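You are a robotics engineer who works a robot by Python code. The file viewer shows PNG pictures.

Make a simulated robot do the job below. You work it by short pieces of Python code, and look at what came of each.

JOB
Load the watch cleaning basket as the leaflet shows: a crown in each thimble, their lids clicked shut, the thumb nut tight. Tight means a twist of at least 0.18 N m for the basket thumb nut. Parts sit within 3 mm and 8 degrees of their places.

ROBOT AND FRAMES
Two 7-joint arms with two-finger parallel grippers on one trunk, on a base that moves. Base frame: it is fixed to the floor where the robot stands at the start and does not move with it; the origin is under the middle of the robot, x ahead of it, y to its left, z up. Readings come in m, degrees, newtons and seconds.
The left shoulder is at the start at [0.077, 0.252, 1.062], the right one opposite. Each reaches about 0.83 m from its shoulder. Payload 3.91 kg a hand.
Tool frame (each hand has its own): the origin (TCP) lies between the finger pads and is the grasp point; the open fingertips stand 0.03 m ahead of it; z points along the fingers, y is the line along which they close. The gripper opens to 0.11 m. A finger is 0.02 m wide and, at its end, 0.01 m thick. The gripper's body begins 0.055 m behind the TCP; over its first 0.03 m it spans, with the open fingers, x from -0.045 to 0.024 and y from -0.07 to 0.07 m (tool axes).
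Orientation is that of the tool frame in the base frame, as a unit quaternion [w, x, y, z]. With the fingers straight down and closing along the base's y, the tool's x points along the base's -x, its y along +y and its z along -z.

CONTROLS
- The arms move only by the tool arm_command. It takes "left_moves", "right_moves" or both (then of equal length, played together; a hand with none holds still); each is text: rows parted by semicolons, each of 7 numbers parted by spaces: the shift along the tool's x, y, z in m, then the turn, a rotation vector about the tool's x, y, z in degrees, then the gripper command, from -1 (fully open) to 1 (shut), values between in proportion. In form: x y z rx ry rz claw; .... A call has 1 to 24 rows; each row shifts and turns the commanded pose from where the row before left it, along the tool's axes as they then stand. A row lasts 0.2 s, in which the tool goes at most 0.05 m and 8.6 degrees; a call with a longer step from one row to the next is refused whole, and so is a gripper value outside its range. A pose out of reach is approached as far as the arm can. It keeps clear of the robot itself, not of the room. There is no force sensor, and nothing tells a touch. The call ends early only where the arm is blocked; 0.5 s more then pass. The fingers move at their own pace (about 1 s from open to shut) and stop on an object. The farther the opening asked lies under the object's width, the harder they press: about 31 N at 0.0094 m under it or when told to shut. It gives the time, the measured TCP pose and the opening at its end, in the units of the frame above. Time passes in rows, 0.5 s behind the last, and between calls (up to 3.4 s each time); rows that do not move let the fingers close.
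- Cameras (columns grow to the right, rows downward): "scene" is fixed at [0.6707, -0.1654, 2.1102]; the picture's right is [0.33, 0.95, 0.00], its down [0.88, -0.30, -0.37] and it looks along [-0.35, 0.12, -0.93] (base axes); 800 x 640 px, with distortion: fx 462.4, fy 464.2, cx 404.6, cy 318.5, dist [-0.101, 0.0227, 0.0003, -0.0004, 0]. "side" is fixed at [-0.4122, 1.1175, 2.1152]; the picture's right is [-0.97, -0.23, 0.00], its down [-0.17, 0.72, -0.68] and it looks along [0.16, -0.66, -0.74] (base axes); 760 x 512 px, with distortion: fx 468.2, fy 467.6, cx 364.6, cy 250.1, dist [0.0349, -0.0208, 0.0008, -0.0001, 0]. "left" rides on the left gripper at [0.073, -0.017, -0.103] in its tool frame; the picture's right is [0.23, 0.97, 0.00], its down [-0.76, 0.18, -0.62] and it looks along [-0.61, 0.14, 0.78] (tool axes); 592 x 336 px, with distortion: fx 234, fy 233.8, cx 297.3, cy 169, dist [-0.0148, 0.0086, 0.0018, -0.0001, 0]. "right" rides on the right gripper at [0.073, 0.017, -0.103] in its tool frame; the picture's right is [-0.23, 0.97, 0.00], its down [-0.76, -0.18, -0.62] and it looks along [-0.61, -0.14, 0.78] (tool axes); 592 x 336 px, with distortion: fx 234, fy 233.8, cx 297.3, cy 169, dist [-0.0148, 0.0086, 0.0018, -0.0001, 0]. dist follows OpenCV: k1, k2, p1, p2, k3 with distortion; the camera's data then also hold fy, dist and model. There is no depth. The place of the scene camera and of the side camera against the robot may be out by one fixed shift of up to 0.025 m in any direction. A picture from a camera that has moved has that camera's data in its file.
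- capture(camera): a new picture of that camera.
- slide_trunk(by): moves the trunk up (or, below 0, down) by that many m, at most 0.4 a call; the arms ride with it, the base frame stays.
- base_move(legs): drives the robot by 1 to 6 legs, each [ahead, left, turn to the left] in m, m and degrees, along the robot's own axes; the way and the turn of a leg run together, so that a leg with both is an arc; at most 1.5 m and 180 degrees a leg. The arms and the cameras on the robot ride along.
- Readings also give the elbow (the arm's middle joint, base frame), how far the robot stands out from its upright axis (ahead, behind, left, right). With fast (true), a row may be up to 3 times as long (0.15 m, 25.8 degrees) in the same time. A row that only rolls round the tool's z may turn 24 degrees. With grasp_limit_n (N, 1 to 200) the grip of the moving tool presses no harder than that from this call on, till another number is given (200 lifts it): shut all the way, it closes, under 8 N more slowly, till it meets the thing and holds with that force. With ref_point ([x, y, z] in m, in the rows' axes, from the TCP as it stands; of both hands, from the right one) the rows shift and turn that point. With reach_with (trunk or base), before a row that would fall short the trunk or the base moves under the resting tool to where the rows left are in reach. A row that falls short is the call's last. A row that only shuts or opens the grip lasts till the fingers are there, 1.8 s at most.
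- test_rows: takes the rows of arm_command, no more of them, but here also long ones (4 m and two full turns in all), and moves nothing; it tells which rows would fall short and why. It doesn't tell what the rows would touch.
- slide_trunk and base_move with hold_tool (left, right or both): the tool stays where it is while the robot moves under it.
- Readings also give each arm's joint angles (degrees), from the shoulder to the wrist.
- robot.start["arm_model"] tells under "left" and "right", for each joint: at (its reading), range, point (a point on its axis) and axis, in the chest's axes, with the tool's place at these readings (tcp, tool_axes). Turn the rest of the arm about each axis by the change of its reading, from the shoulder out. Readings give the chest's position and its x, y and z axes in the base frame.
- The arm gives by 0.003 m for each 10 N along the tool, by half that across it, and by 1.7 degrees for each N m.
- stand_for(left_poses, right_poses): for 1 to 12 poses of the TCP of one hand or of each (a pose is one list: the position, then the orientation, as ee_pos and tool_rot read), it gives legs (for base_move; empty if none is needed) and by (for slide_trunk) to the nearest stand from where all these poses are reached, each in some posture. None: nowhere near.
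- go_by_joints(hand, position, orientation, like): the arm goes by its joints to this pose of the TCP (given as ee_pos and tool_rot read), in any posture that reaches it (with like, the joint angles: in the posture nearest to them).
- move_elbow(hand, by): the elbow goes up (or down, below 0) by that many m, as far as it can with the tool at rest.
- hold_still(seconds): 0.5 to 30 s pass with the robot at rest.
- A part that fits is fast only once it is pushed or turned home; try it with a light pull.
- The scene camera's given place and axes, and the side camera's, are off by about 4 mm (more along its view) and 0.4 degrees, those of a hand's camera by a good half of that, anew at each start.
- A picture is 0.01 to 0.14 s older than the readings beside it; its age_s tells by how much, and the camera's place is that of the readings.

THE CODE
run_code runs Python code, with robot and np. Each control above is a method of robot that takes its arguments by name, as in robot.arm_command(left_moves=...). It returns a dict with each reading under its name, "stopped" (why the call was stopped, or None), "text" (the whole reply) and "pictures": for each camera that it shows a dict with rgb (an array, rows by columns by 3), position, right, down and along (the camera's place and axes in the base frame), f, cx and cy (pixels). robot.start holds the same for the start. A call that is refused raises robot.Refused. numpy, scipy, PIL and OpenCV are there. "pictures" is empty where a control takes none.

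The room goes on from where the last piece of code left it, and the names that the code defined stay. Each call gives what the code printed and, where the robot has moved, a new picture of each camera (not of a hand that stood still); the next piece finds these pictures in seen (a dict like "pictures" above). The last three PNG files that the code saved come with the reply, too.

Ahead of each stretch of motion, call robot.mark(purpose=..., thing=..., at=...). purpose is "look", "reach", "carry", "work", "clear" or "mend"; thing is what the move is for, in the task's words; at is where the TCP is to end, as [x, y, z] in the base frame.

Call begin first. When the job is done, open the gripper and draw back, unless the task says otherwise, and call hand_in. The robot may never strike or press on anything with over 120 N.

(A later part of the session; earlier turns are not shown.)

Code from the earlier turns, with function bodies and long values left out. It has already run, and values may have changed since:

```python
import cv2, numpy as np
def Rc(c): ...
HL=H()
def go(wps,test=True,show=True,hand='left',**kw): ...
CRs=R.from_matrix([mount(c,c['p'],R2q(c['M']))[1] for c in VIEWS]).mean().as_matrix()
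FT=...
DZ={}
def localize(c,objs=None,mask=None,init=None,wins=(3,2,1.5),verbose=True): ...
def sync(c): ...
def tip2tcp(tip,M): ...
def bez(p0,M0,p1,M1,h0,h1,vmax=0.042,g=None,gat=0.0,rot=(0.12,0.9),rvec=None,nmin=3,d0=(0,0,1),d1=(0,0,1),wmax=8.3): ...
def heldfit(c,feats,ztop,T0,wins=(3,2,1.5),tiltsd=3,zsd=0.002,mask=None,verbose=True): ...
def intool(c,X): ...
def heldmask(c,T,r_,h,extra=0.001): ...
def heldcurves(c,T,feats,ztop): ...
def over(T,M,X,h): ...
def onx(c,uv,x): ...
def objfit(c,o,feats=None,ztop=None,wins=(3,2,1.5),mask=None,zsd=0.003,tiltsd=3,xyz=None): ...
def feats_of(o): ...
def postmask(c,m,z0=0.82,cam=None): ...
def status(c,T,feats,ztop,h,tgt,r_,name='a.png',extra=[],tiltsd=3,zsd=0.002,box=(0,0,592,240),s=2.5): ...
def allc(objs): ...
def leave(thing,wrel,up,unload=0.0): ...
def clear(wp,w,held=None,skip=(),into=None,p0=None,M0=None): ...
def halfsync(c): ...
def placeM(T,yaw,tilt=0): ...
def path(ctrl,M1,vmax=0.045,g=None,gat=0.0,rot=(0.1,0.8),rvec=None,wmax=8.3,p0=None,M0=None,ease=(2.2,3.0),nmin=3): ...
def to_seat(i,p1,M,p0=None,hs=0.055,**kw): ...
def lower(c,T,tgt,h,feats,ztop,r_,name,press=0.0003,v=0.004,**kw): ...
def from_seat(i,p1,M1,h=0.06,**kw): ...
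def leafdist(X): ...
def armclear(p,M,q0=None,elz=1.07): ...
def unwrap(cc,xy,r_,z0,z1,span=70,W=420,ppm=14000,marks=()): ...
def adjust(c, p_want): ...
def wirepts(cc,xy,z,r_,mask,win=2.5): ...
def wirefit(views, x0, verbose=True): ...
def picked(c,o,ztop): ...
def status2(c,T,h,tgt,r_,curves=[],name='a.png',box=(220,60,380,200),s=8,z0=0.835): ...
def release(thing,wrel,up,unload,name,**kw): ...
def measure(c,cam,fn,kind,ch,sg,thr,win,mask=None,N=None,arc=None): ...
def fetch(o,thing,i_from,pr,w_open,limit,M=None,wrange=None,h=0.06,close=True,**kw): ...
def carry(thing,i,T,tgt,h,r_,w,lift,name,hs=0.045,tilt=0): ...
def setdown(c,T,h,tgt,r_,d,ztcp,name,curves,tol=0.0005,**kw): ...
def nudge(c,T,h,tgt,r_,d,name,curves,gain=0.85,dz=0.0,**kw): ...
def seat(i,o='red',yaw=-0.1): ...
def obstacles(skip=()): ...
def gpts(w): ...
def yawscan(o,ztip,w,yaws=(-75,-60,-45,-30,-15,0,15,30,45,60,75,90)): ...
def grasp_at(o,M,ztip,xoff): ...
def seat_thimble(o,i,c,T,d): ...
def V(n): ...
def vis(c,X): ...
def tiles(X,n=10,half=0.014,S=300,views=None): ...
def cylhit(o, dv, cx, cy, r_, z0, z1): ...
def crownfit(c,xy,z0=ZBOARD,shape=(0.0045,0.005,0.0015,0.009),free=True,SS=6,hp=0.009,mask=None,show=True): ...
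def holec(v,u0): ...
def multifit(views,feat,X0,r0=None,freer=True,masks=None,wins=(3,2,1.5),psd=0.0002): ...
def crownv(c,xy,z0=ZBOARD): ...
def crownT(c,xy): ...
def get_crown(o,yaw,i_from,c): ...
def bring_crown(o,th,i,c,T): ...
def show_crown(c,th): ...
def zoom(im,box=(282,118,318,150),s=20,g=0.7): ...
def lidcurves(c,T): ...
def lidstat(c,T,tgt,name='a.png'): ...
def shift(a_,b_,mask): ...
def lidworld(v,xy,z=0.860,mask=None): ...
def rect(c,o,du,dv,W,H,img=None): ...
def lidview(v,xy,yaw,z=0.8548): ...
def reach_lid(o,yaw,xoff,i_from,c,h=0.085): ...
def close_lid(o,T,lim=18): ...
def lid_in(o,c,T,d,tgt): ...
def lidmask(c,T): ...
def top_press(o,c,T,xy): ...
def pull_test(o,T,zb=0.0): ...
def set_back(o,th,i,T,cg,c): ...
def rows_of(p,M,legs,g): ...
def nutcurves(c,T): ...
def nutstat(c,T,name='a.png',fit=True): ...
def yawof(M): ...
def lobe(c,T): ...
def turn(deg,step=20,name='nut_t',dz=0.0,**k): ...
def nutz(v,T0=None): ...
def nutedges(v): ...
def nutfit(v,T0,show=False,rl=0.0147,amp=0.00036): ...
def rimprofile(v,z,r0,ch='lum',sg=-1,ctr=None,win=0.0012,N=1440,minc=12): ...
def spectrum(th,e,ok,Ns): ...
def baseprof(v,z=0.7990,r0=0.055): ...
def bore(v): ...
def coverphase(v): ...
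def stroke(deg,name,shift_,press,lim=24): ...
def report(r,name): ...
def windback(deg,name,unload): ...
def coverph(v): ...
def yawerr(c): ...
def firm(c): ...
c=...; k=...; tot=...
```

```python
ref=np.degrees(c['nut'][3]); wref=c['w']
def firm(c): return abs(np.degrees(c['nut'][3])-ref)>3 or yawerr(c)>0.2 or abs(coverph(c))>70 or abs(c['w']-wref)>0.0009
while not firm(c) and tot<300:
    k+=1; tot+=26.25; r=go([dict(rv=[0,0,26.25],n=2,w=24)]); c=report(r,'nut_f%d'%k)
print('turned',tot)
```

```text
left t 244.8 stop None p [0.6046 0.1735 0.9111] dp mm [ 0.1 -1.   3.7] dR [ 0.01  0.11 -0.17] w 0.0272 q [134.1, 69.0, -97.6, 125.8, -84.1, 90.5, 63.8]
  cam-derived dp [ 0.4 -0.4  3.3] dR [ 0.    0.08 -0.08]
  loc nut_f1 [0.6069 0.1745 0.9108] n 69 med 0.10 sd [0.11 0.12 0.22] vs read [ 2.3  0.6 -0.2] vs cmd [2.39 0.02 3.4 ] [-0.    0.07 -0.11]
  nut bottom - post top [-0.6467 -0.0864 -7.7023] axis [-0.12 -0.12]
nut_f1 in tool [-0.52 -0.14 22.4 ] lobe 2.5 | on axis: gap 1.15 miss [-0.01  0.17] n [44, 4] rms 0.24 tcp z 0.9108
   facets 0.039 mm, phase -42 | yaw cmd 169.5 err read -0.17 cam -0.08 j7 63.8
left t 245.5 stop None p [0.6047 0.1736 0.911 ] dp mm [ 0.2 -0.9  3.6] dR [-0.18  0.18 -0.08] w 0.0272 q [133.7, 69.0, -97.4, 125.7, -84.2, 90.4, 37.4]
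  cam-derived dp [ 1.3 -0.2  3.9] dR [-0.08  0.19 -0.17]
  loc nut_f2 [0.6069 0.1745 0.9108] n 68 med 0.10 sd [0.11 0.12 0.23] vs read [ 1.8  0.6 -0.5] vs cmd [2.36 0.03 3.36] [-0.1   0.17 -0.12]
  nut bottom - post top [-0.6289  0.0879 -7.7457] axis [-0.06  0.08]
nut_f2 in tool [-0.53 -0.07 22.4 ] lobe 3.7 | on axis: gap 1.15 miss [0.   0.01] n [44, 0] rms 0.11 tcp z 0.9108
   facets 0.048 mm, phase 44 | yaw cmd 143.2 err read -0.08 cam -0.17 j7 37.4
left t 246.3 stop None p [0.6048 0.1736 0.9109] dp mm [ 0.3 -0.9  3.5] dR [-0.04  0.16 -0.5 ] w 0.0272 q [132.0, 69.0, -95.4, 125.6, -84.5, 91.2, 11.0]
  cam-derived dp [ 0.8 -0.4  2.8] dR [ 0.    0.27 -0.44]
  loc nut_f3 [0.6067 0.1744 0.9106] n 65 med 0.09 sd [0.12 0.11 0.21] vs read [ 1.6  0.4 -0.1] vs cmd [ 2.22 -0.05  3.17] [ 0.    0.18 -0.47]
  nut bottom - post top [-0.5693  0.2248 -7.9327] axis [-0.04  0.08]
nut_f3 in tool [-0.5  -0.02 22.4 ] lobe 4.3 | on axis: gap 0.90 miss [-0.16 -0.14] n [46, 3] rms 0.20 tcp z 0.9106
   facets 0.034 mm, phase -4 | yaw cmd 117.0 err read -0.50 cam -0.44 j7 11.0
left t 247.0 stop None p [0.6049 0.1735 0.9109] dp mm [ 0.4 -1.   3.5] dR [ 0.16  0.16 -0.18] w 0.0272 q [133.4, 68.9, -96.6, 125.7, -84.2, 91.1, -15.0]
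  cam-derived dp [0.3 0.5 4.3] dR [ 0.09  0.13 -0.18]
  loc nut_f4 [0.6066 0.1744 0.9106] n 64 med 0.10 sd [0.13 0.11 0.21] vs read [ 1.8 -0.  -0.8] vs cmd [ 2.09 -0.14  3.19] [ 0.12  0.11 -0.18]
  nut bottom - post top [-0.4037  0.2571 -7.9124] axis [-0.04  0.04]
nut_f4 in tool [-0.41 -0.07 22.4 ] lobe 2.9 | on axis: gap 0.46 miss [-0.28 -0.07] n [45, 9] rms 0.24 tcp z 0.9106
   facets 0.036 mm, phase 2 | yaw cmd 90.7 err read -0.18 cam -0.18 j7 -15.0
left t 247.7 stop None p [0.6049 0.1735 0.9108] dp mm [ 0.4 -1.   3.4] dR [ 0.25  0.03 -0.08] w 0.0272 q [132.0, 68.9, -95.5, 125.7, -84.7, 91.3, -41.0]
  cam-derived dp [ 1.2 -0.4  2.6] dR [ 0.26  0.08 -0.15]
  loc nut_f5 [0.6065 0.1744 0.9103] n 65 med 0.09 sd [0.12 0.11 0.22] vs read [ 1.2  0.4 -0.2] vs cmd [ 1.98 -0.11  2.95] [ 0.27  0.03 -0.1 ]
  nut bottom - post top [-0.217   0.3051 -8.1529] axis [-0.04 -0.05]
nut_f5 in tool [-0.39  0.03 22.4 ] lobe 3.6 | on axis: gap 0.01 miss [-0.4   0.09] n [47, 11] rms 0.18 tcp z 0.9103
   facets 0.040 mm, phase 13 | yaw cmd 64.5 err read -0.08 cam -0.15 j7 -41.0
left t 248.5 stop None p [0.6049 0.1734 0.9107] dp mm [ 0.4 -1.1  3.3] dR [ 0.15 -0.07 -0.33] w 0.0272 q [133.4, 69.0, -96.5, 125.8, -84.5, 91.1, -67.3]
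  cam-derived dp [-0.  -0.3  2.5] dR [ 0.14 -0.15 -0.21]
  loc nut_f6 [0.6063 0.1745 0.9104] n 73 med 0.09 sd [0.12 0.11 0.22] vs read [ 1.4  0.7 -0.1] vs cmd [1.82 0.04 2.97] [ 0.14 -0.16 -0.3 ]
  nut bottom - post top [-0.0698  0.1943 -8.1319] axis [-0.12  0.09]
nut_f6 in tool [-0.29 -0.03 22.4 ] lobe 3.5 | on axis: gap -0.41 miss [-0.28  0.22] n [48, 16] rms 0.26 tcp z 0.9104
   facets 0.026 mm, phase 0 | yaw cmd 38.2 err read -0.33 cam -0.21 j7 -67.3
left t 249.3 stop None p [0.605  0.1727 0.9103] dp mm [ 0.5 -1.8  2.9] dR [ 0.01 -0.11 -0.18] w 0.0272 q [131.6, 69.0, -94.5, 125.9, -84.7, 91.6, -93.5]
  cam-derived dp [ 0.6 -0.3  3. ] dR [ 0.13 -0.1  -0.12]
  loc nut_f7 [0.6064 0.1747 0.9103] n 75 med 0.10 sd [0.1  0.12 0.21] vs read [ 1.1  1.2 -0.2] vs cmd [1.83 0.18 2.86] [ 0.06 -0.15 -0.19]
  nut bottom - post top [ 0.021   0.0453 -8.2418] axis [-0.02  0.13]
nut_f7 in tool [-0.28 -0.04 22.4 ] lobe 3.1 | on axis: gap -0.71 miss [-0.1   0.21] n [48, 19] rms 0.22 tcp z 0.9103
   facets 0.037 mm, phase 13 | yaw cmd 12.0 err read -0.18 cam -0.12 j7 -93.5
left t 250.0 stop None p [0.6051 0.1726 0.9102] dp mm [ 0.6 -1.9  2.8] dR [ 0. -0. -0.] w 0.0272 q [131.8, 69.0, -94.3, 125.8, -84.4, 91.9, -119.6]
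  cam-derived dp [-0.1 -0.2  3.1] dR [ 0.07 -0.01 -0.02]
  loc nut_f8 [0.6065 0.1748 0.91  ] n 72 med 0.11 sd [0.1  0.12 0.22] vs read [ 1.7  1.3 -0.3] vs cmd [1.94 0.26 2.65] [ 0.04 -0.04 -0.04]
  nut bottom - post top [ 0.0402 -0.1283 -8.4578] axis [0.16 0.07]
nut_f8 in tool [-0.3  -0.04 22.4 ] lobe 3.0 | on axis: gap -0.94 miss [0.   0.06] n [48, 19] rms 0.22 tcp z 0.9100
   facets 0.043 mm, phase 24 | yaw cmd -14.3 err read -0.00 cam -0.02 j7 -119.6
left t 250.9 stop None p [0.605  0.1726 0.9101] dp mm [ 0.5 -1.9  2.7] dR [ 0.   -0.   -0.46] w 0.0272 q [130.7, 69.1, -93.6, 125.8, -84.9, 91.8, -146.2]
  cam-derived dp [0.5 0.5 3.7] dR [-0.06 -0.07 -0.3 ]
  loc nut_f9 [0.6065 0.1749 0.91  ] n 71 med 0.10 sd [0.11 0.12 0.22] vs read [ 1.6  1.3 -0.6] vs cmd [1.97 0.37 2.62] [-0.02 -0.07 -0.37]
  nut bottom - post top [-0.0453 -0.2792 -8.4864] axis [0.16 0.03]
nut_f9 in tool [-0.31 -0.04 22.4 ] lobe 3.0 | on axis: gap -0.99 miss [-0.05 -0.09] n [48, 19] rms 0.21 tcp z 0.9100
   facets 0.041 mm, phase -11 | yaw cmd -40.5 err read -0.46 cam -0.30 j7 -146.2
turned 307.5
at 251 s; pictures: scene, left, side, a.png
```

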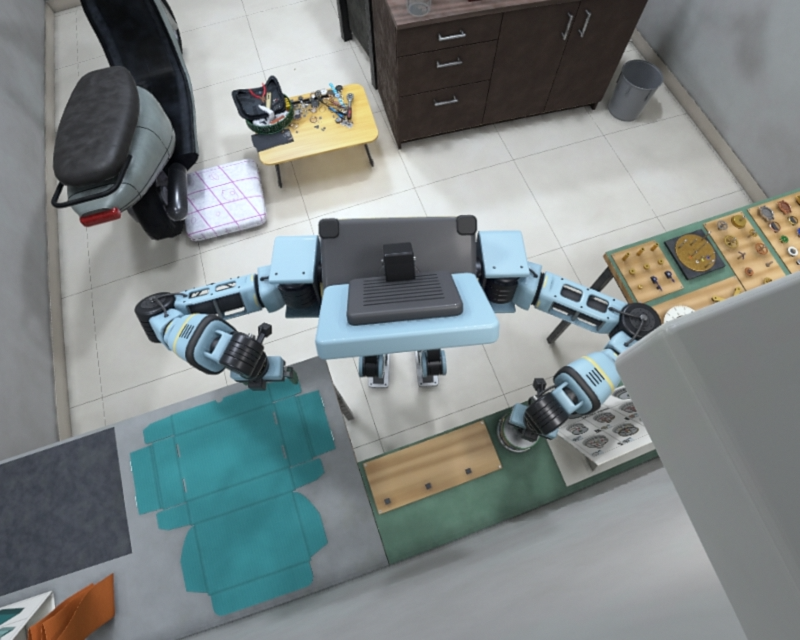

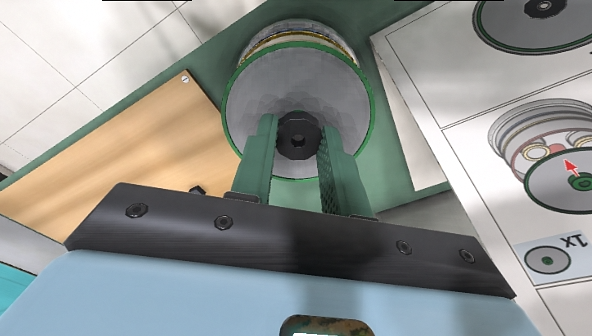

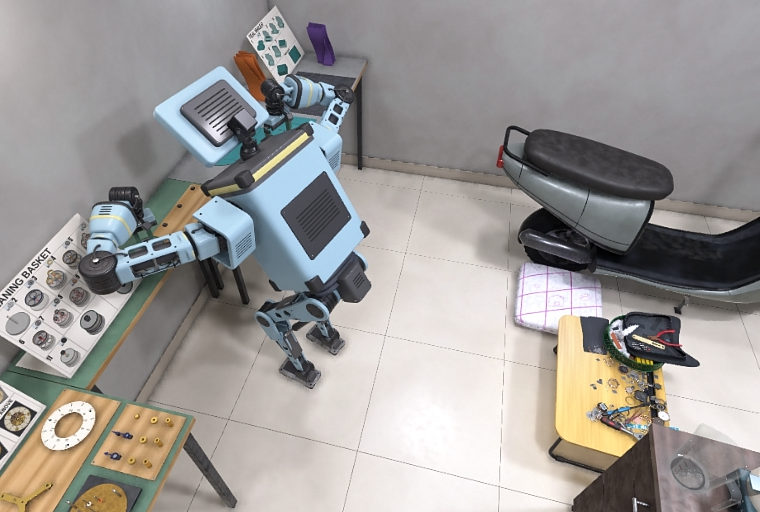

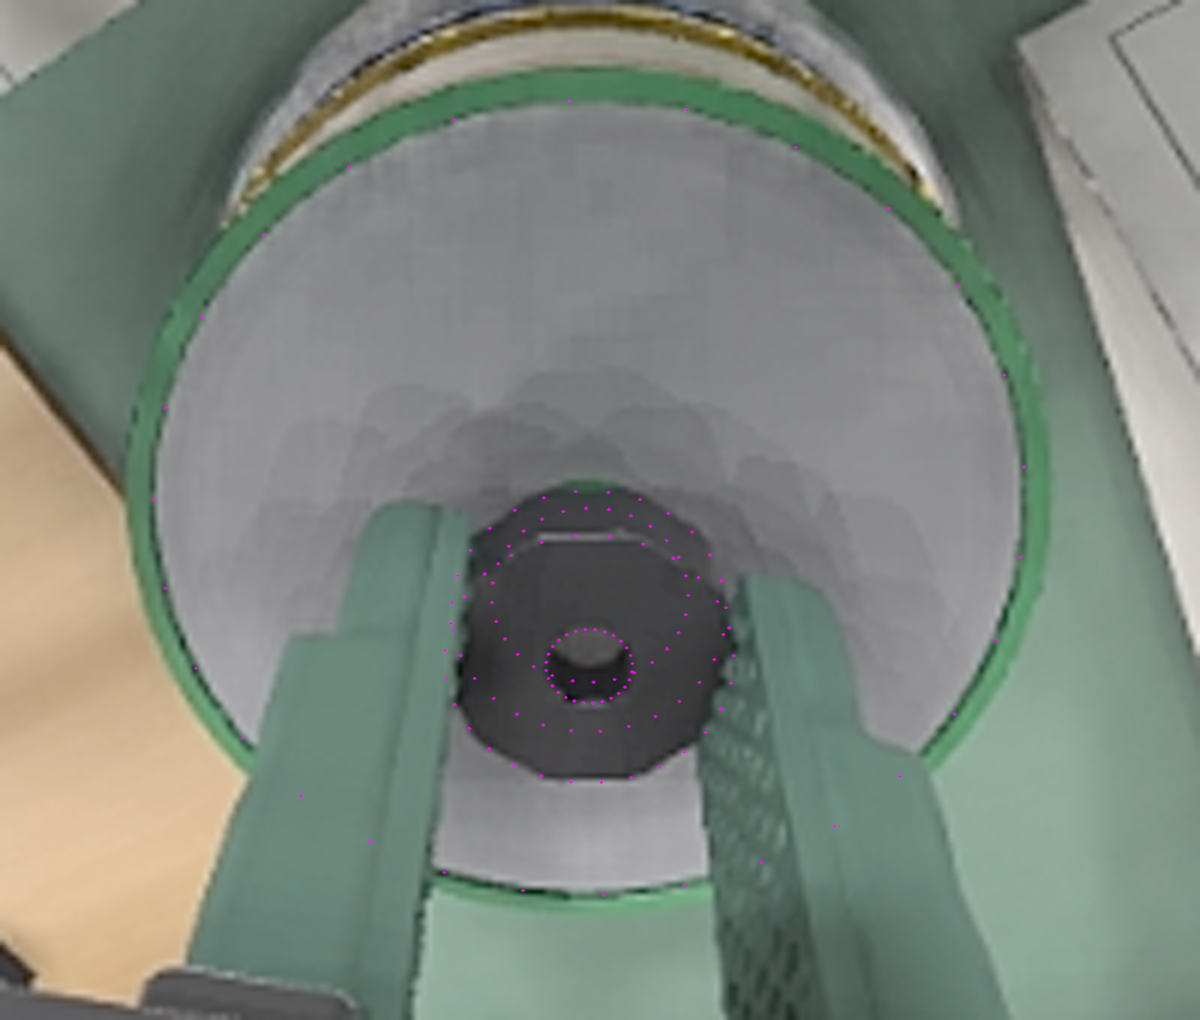

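```python
print(HL.p,HL.g,yawof(HL.M),tot,k,ref,wref)
print({k_:(v if not hasattr(v,'shape') or v.size<12 else v.shape) for k_,v in c.items()})
print(r['text'])
```

```text
[0.6045 0.1745 0.9074] 1 -40.500000000000036 307.5 9 4.571647403831128 0.0272
{'position': array([0.5385, 0.2095, 1.0141]), 'right': array([ 0.4651,  0.8852, -0.0006]), 'down': array([ 0.6919, -0.3631,  0.624 ]), 'along': array([ 0.5522, -0.2906, -0.7814]), 'f': 234.0, 'cx': 297.3, 'cy': 169.0, 'fy': 233.8, 'dist': array([-0.0148,  0.0086,  0.0018, -0.0001,  0.    ]), 'model': 'radial', 'age_s': 0.033, 'rgb': (336, 592, 3), 'p': array([0.605 , 0.1726, 0.9101]), 'M': array([[-0.7551,  0.6556,  0.    ],
       [ 0.6556,  0.7551,  0.    ],
       [ 0.    ,  0.    , -1.    ]]), 'w': 0.0272, 'name': 'nut_f9', 'cmd': (array([0.6045, 0.1745, 0.9074]), array([[-0.7604,  0.6494, -0.    ],
       [ 0.6494,  0.7604, -0.    ],
       [-0.    ,  0.    , -1.    ]])), 'q': [130.7, 69.1, -93.6, 125.8, -84.9, 91.8, -146.2], 'chest': (array([ 0.1708, -0.0135,  1.0785]), [[0.8073, -0.2614, -0.529], [0.3082, 0.9513, 0.0001], [0.5032, -0.1631, 0.8486]]), '_ch': {'grn': array([[-1.4046, -0.7972, -1.3458, ..., -0.8034, -0.5113, -0.5896],
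       [-1.4293, -1.3149, -1.2926, ..., -0.1907, -0.2328, -1.1131],
       [-0.9162, -0.6848, -0.6014, ..., -0.4584, -0.4333, -0.3332],
       ...,
       [ 3.4466,  3.405 ,  3.0956, ..., -1.9044, -1.8516, -1.5425],
       [ 3.0591,  3.0954,  3.0955, ..., -1.3866, -1.9161, -1.6542],
       [ 3.0479,  3.3989,  3.4045, ..., -1.9637, -2.3818, -2.3986]], shape=(336, 592)), 'yel': array([[  4.5475,   4.8516,   4.6484, ...,  -1.9107,  -2.3625,  -2.5362],
       [  4.4638,   4.5839,   4.6122, ...,  -1.7386,  -1.8395,  -2.8147],
       [  4.1851,   4.7732,   4.9406, ...,  -2.4163,  -2.4583,  -2.9349],
       ...,
       [-34.9465, -34.9047, -34.5952, ...,   3.5482,   3.6545,   4.3984],
       [-34.5591, -34.5954, -34.5952, ...,   3.8154,   3.685 ,   4.3512],
       [-34.5479, -34.8989, -34.9044, ...,   3.5897,   3.916 ,   4.0419]], shape=(336, 592))}, 'tp': array([0.6065, 0.1749, 0.91  ]), 'tM': array([[-0.7562,  0.6544,  0.0012],
       [ 0.6544,  0.7562, -0.0004],
       [-0.0011,  0.0005, -1.    ]]), 'objs': ['green', 'sA', 'sB'], 'nut': array([-0.0003, -0.    ,  0.0224,  0.052 ,  0.0148])}
time_s: 250.9
left_ee_pos: [0.605, 0.1726, 0.9101]
left_tool_rot: [0.0, 0.35, 0.937, 0.0]
left_width: 0.0272
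left_joint angles: [130.7, 69.1, -93.6, 125.8, -84.9, 91.8, -146.2]
left_elbow: [0.4961, 0.4608, 1.087]
right_ee_pos: [0.302, -0.3921, 1.0183]
right_tool_rot: [-0.001, 0.157, 0.988, 0.0]
right_width: 0.1101
right_joint angles: [129.7, 78.4, -63.4, 140.4, -61.5, 109.7, -112.6]
right_elbow: [0.096, -0.5905, 1.094]
left joints allow a turn about the tool's z of: [20.0, -310.0]
trunk travel left (down, up): [-0.329, 0.185]
robot x, y, heading: [0.1132, 0.0076, -17.8]
stands out: [0.466, 0.311, 0.619, 0.642]
chest position: [0.1708, -0.0135, 1.0785]
chest axes: [[0.8073, -0.2614, -0.529], [0.3082, 0.9513, 0.0001], [0.5032, -0.1631, 0.8486]]
at 251 s; pictures: none, as the robot has not moved
```

```python
robot.mark(purpose="work",thing="thumb nut",at=[0.607,0.175,0.910])
r,c=windback(324,'nut_b4',0.0024)
print(r['stopped'],HL.p,c['p'],c['tp'],c['w'],c['nut'])
```

```text
left t 256.1 stop None p [0.6052 0.1729 0.9104] dp mm [ 0.7 -1.6  0.6] dR [ 0.07  0.09 -2.54] w 0.04 q [169.9, 60.4, -139.9, 125.8, -75.5, 73.0, 172.3]
  cam-derived dp [3.  0.8 1.8] dR [ 0.14 -0.11 -2.55]
  loc nut_b4 [0.6069 0.1752 0.9105] n 71 med 0.10 sd [0.13 0.11 0.21] vs read [ 2.   1.7 -0.4] vs cmd [2.34 0.73 0.72] [ 0.1  -0.05 -2.53]
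  nut bottom - post top [-0.0194 -0.0071 -7.9868] axis [ 0.13 -0.24]
nut_b4 in tool [-0.51 -0.51 22.4 ] lobe 0.5 | on axis: gap -0.52 miss [-0.42 -0.19] n [48, 8] rms 0.17 tcp z 0.9105
   facets 0.035 mm, phase 3 | yaw cmd -76.5 err read -2.54 cam -2.54 j7 172.3
None [0.6045 0.1745 0.9098] [0.6052 0.1729 0.9104] [0.6069 0.1752 0.9105] 0.04 [-0.0005 -0.0005  0.0224  0.0092  0.0147]
at 256 s; pictures: scene, left, side, a.png
```

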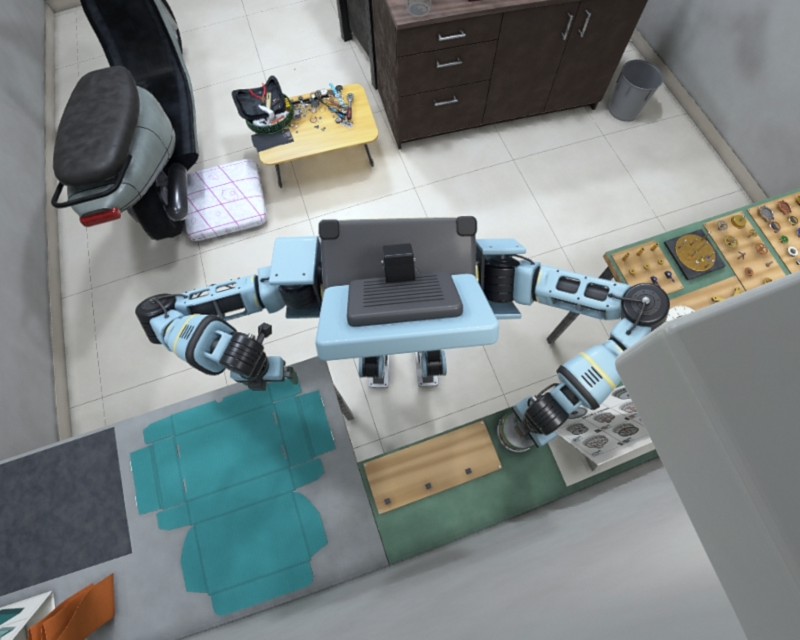

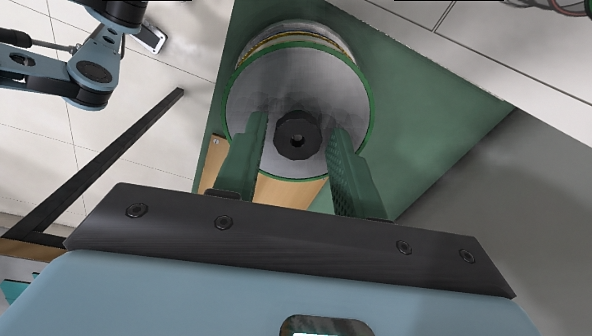

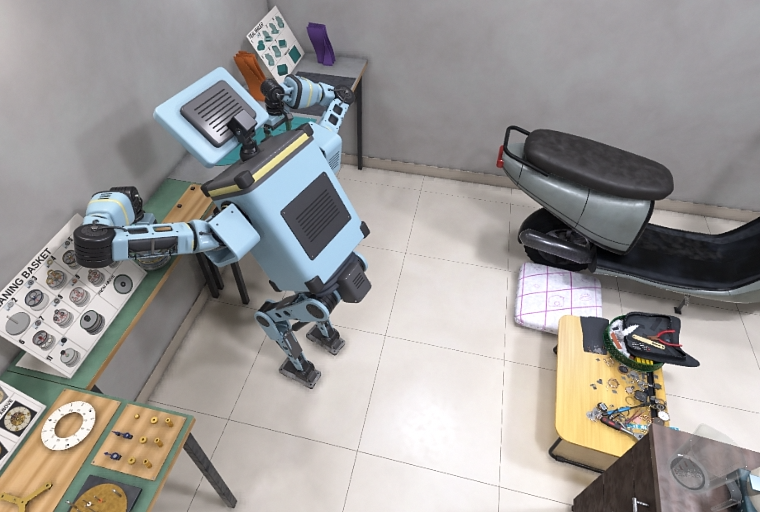

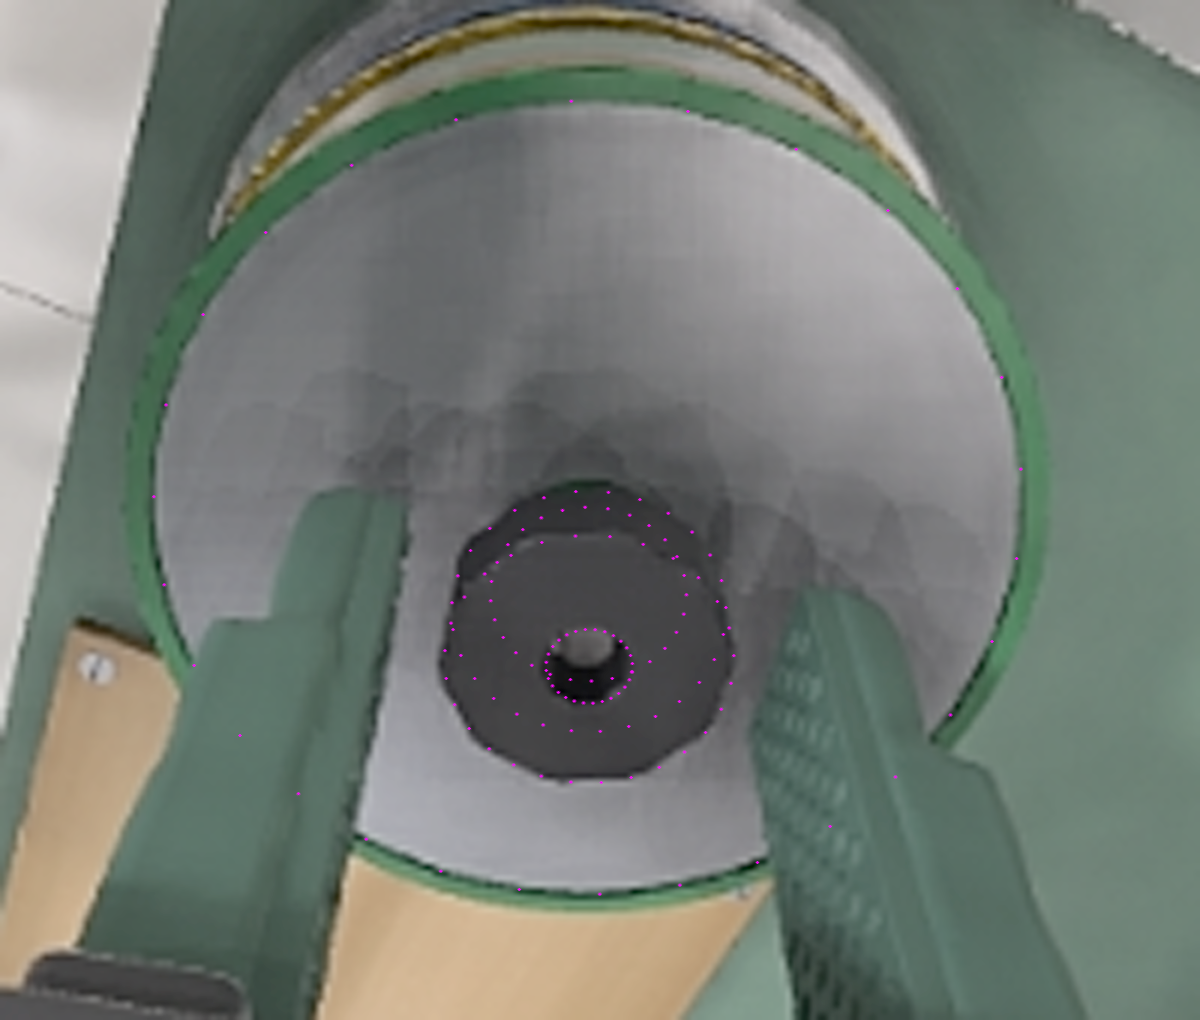

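```python
print(r['text']); print(yawof(HL.M), yawof(c['M']))
```

```text
time_s: 256.1
left_ee_pos: [0.6052, 0.1729, 0.9104]
left_tool_rot: [-0.001, 0.636, 0.771, 0.0]
left_width: 0.04
left_joint angles: [169.9, 60.4, -139.9, 125.8, -75.5, 73.0, 172.3]
left_elbow: [0.4844, 0.4448, 1.1829]
right_ee_pos: [0.3022, -0.3921, 1.0184]
right_tool_rot: [-0.001, 0.157, 0.988, 0.0]
right_width: 0.1101
right_joint angles: [129.0, 78.2, -62.0, 140.2, -61.1, 110.3, -112.4]
right_elbow: [0.0969, -0.5915, 1.0913]
left joints allow a turn about the tool's z of: [340.0, 0.0]
trunk travel left (down, up): [-0.329, 0.185]
robot x, y, heading: [0.1132, 0.0076, -17.8]
stands out: [0.476, 0.311, 0.611, 0.642]
chest position: [0.1711, -0.0139, 1.0743]
chest axes: [[0.8059, -0.261, -0.5314], [0.3081, 0.9513, 0.0], [0.5056, -0.1637, 0.8471]]
-76.50000000000006 -79.03868586129416
at 256 s; pictures: none, as the robot has not moved
```

```python
r,c=stroke(25,'nut_g0',[0,0],0.0038)
tot=22.5;k=0
print(np.degrees(c['nut'][3]),c['w'],yawerr(c),coverph(c),c['p'],HL.p)
```

```text
left t 257.7 stop None p [0.6054 0.1733 0.9088] dp mm [ 0.9 -1.2  2.8] dR [ 0.25  0.06 -1.82] w 0.0272 q [157.9, 65.1, -125.1, 125.8, -79.4, 80.5, 149.9]
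  cam-derived dp [ 3.1 -0.6  4.7] dR [ 0.14 -0.01 -1.69]
  loc nut_g0 [0.6068 0.1749 0.9096] n 63 med 0.10 sd [0.12 0.11 0.22] vs read [ 1.4  1.2 -0. ] vs cmd [2.24 0.41 3.61] [ 0.2  -0.02 -1.76]
  nut bottom - post top [-0.3672 -0.2328 -8.8942] axis [ 0.09 -0.4 ]
nut_g0 in tool [-0.84 -0.   22.4 ] lobe -3.6 | on axis: gap -0.29 miss [-0.42  0.  ] n [47, 0] rms 0.22 tcp z 0.9096
   facets 0.047 mm, phase -5 | yaw cmd -101.5 err read -1.83 cam -1.69 j7 149.9
-3.5884478487419766 0.0272 -1.7578373543579744 -5.469138028141777 [0.6054 0.1733 0.9088] [0.6045 0.1745 0.906 ]
at 258 s; pictures: scene, left, side, a.png
```

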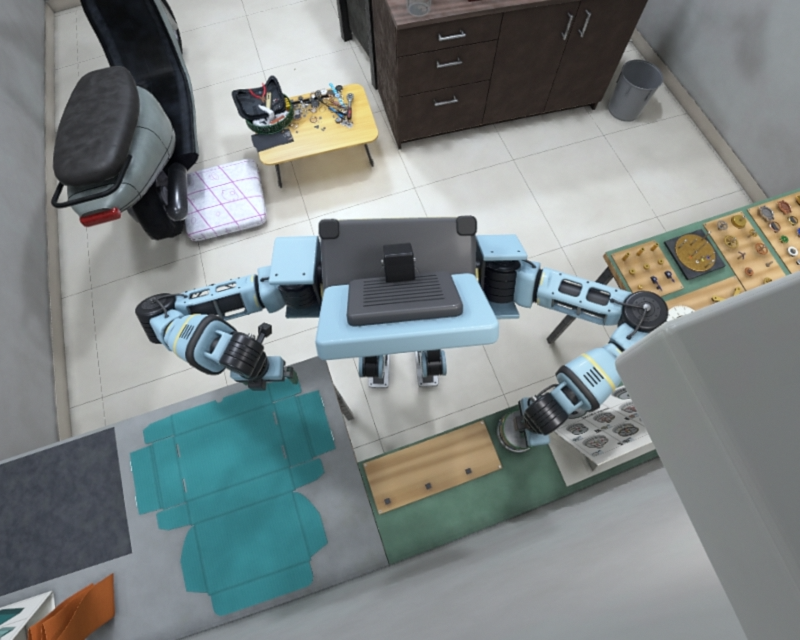

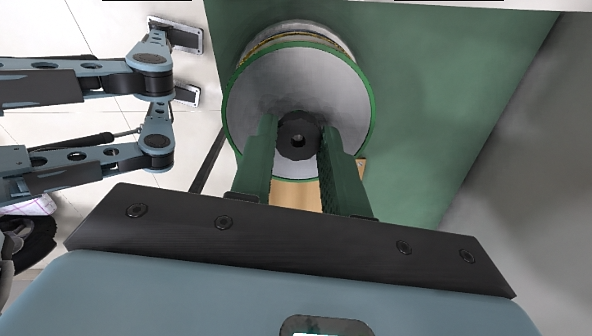

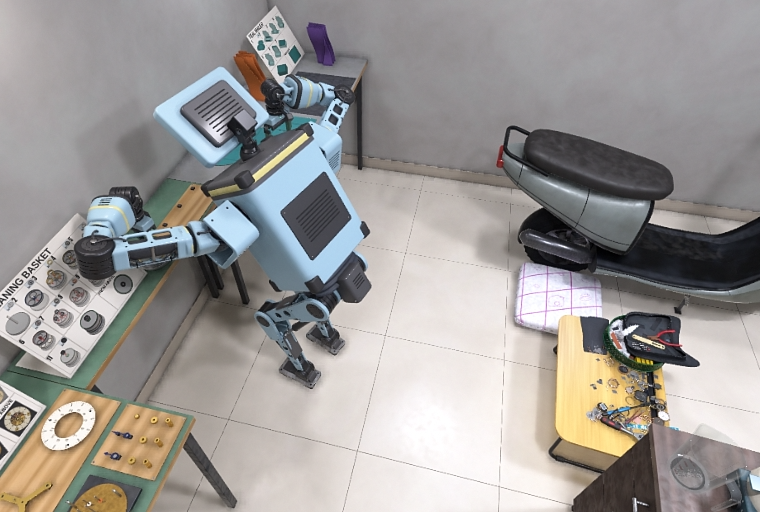

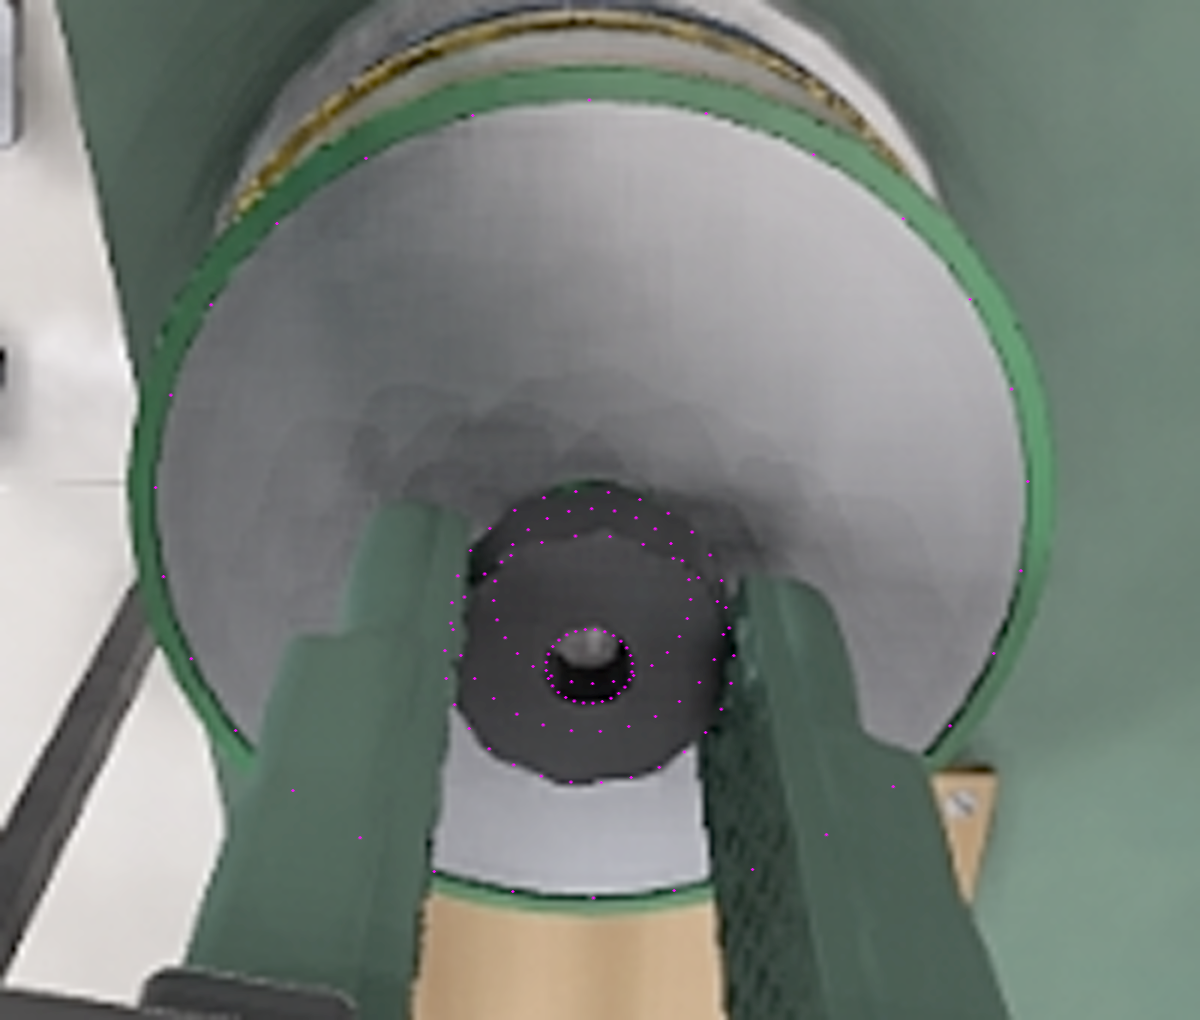

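```python
from PIL import Image
ims=[]
for nm in ('nut_f8','nut_f9','nut_b4','nut_g0'):
    v=V(nm); a=v['rgb'][100:172,262:334].astype(float)
    a=np.clip((a/130.)**0.7*255,0,255).astype(np.uint8)
    ims.append(np.array(Image.fromarray(a).resize((576,576),Image.BICUBIC)))
Image.fromarray(np.vstack([np.hstack(ims[:2]),np.hstack(ims[2:])])).save('a.png')
print(r['text'])
```

```text
time_s: 257.7
left_ee_pos: [0.6054, 0.1733, 0.9088]
left_tool_rot: [-0.002, 0.784, 0.62, 0.001]
left_width: 0.0272
left_joint angles: [157.9, 65.1, -125.1, 125.8, -79.4, 80.5, 149.9]
left_elbow: [0.4914, 0.4565, 1.1456]
right_ee_pos: [0.3018, -0.3922, 1.0182]
right_tool_rot: [-0.001, 0.157, 0.988, 0.0]
right_width: 0.1101
right_joint angles: [128.9, 78.2, -62.0, 140.2, -61.2, 110.2, -112.4]
right_elbow: [0.0969, -0.5915, 1.0913]
left joints allow a turn about the tool's z of: [320.0, -20.0]
trunk travel left (down, up): [-0.329, 0.185]
robot x, y, heading: [0.1132, 0.0076, -17.8]
stands out: [0.473, 0.311, 0.619, 0.642]
chest position: [0.1706, -0.014, 1.0748]
chest axes: [[0.8064, -0.2611, -0.5307], [0.3082, 0.9513, 0.0002], [0.5048, -0.1637, 0.8476]]
at 258 s; pictures: a.png
```

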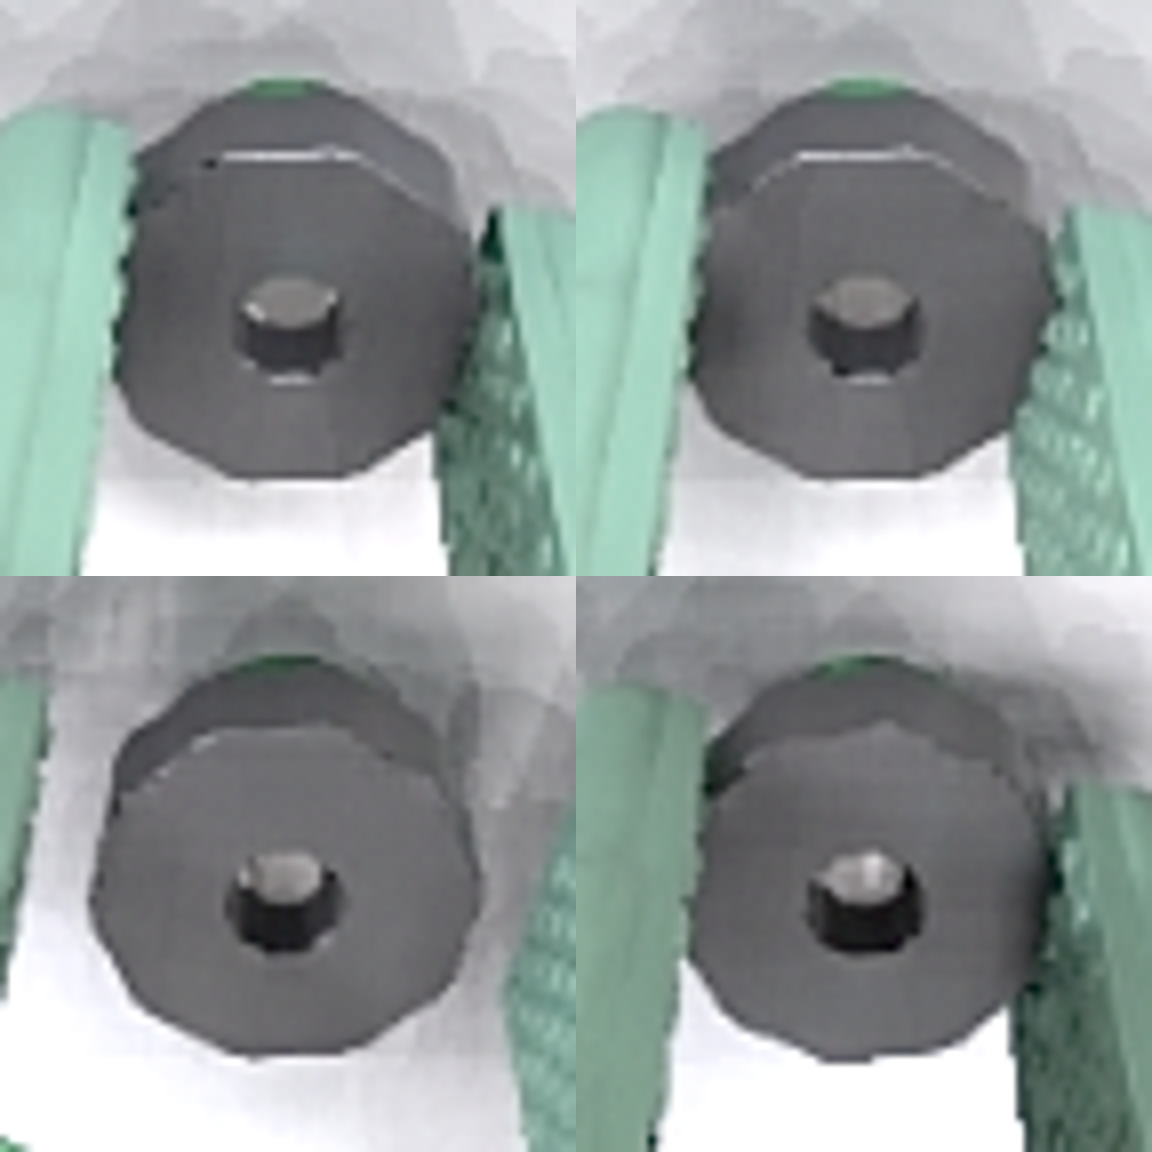

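```python
HL.M=HL.M@Rot.from_rotvec([0,0,np.radians(2.54)]).as_matrix() if 'Rot' in globals() else HL.M@__import__('scipy.spatial.transform',fromlist=['Rotation']).Rotation.from_rotvec([0,0,np.radians(2.54)]).as_matrix()
print(yawof(HL.M))
r=go([dict(rv=[0,0,11.25],n=1,w=24)]); c=report(r,'nut_g1')
print(np.degrees(c['nut'][3]),c['w'],yawerr(c),coverph(c),c['p'],HL.p)
ims=[]
for nm in ('nut_g0','nut_g1'):
    v=V(nm); a=v['rgb'][100:172,262:334].astype(float)
    a=np.clip((a/130.)**0.7*255,0,255).astype(np.uint8)
    ims.append(np.array(Image.fromarray(a).resize((576,576),Image.BICUBIC)))
Image.fromarray(np.hstack(ims)).save('b.png')
```

```text
-104.04000000000003
left t 258.4 stop None p [0.6053 0.1733 0.9088] dp mm [ 0.8 -1.2  2.8] dR [ 0.32 -0.07  0.54] w 0.0272 q [151.8, 66.7, -118.1, 125.8, -81.0, 83.2, 139.0]
  cam-derived dp [-0.8 -0.5  3.7] dR [ 0.14 -0.09  0.59]
  loc nut_g1 [0.6068 0.1748 0.9095] n 74 med 0.12 sd [0.12 0.1  0.23] vs read [1.8 1.  0.4] vs cmd [2.24 0.33 3.53] [ 0.23 -0.14  0.62]
  nut bottom - post top [-0.3923 -0.2532 -8.9839] axis [-0.07 -0.45]
nut_g1 in tool [-0.84  0.01 22.4 ] lobe -3.7 | on axis: gap -0.18 miss [-0.41  0.08] n [48, 2] rms 0.33 tcp z 0.9095
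   facets 0.017 mm, phase 18 | yaw cmd -115.3 err read 0.54 cam 0.59 j7 139.0
-3.671007285220048 0.0272 0.5652100842551988 18.463097315608774 [0.6053 0.1733 0.9088] [0.6045 0.1745 0.906 ]
at 258 s; pictures: scene, left, side, a.png, b.png
```

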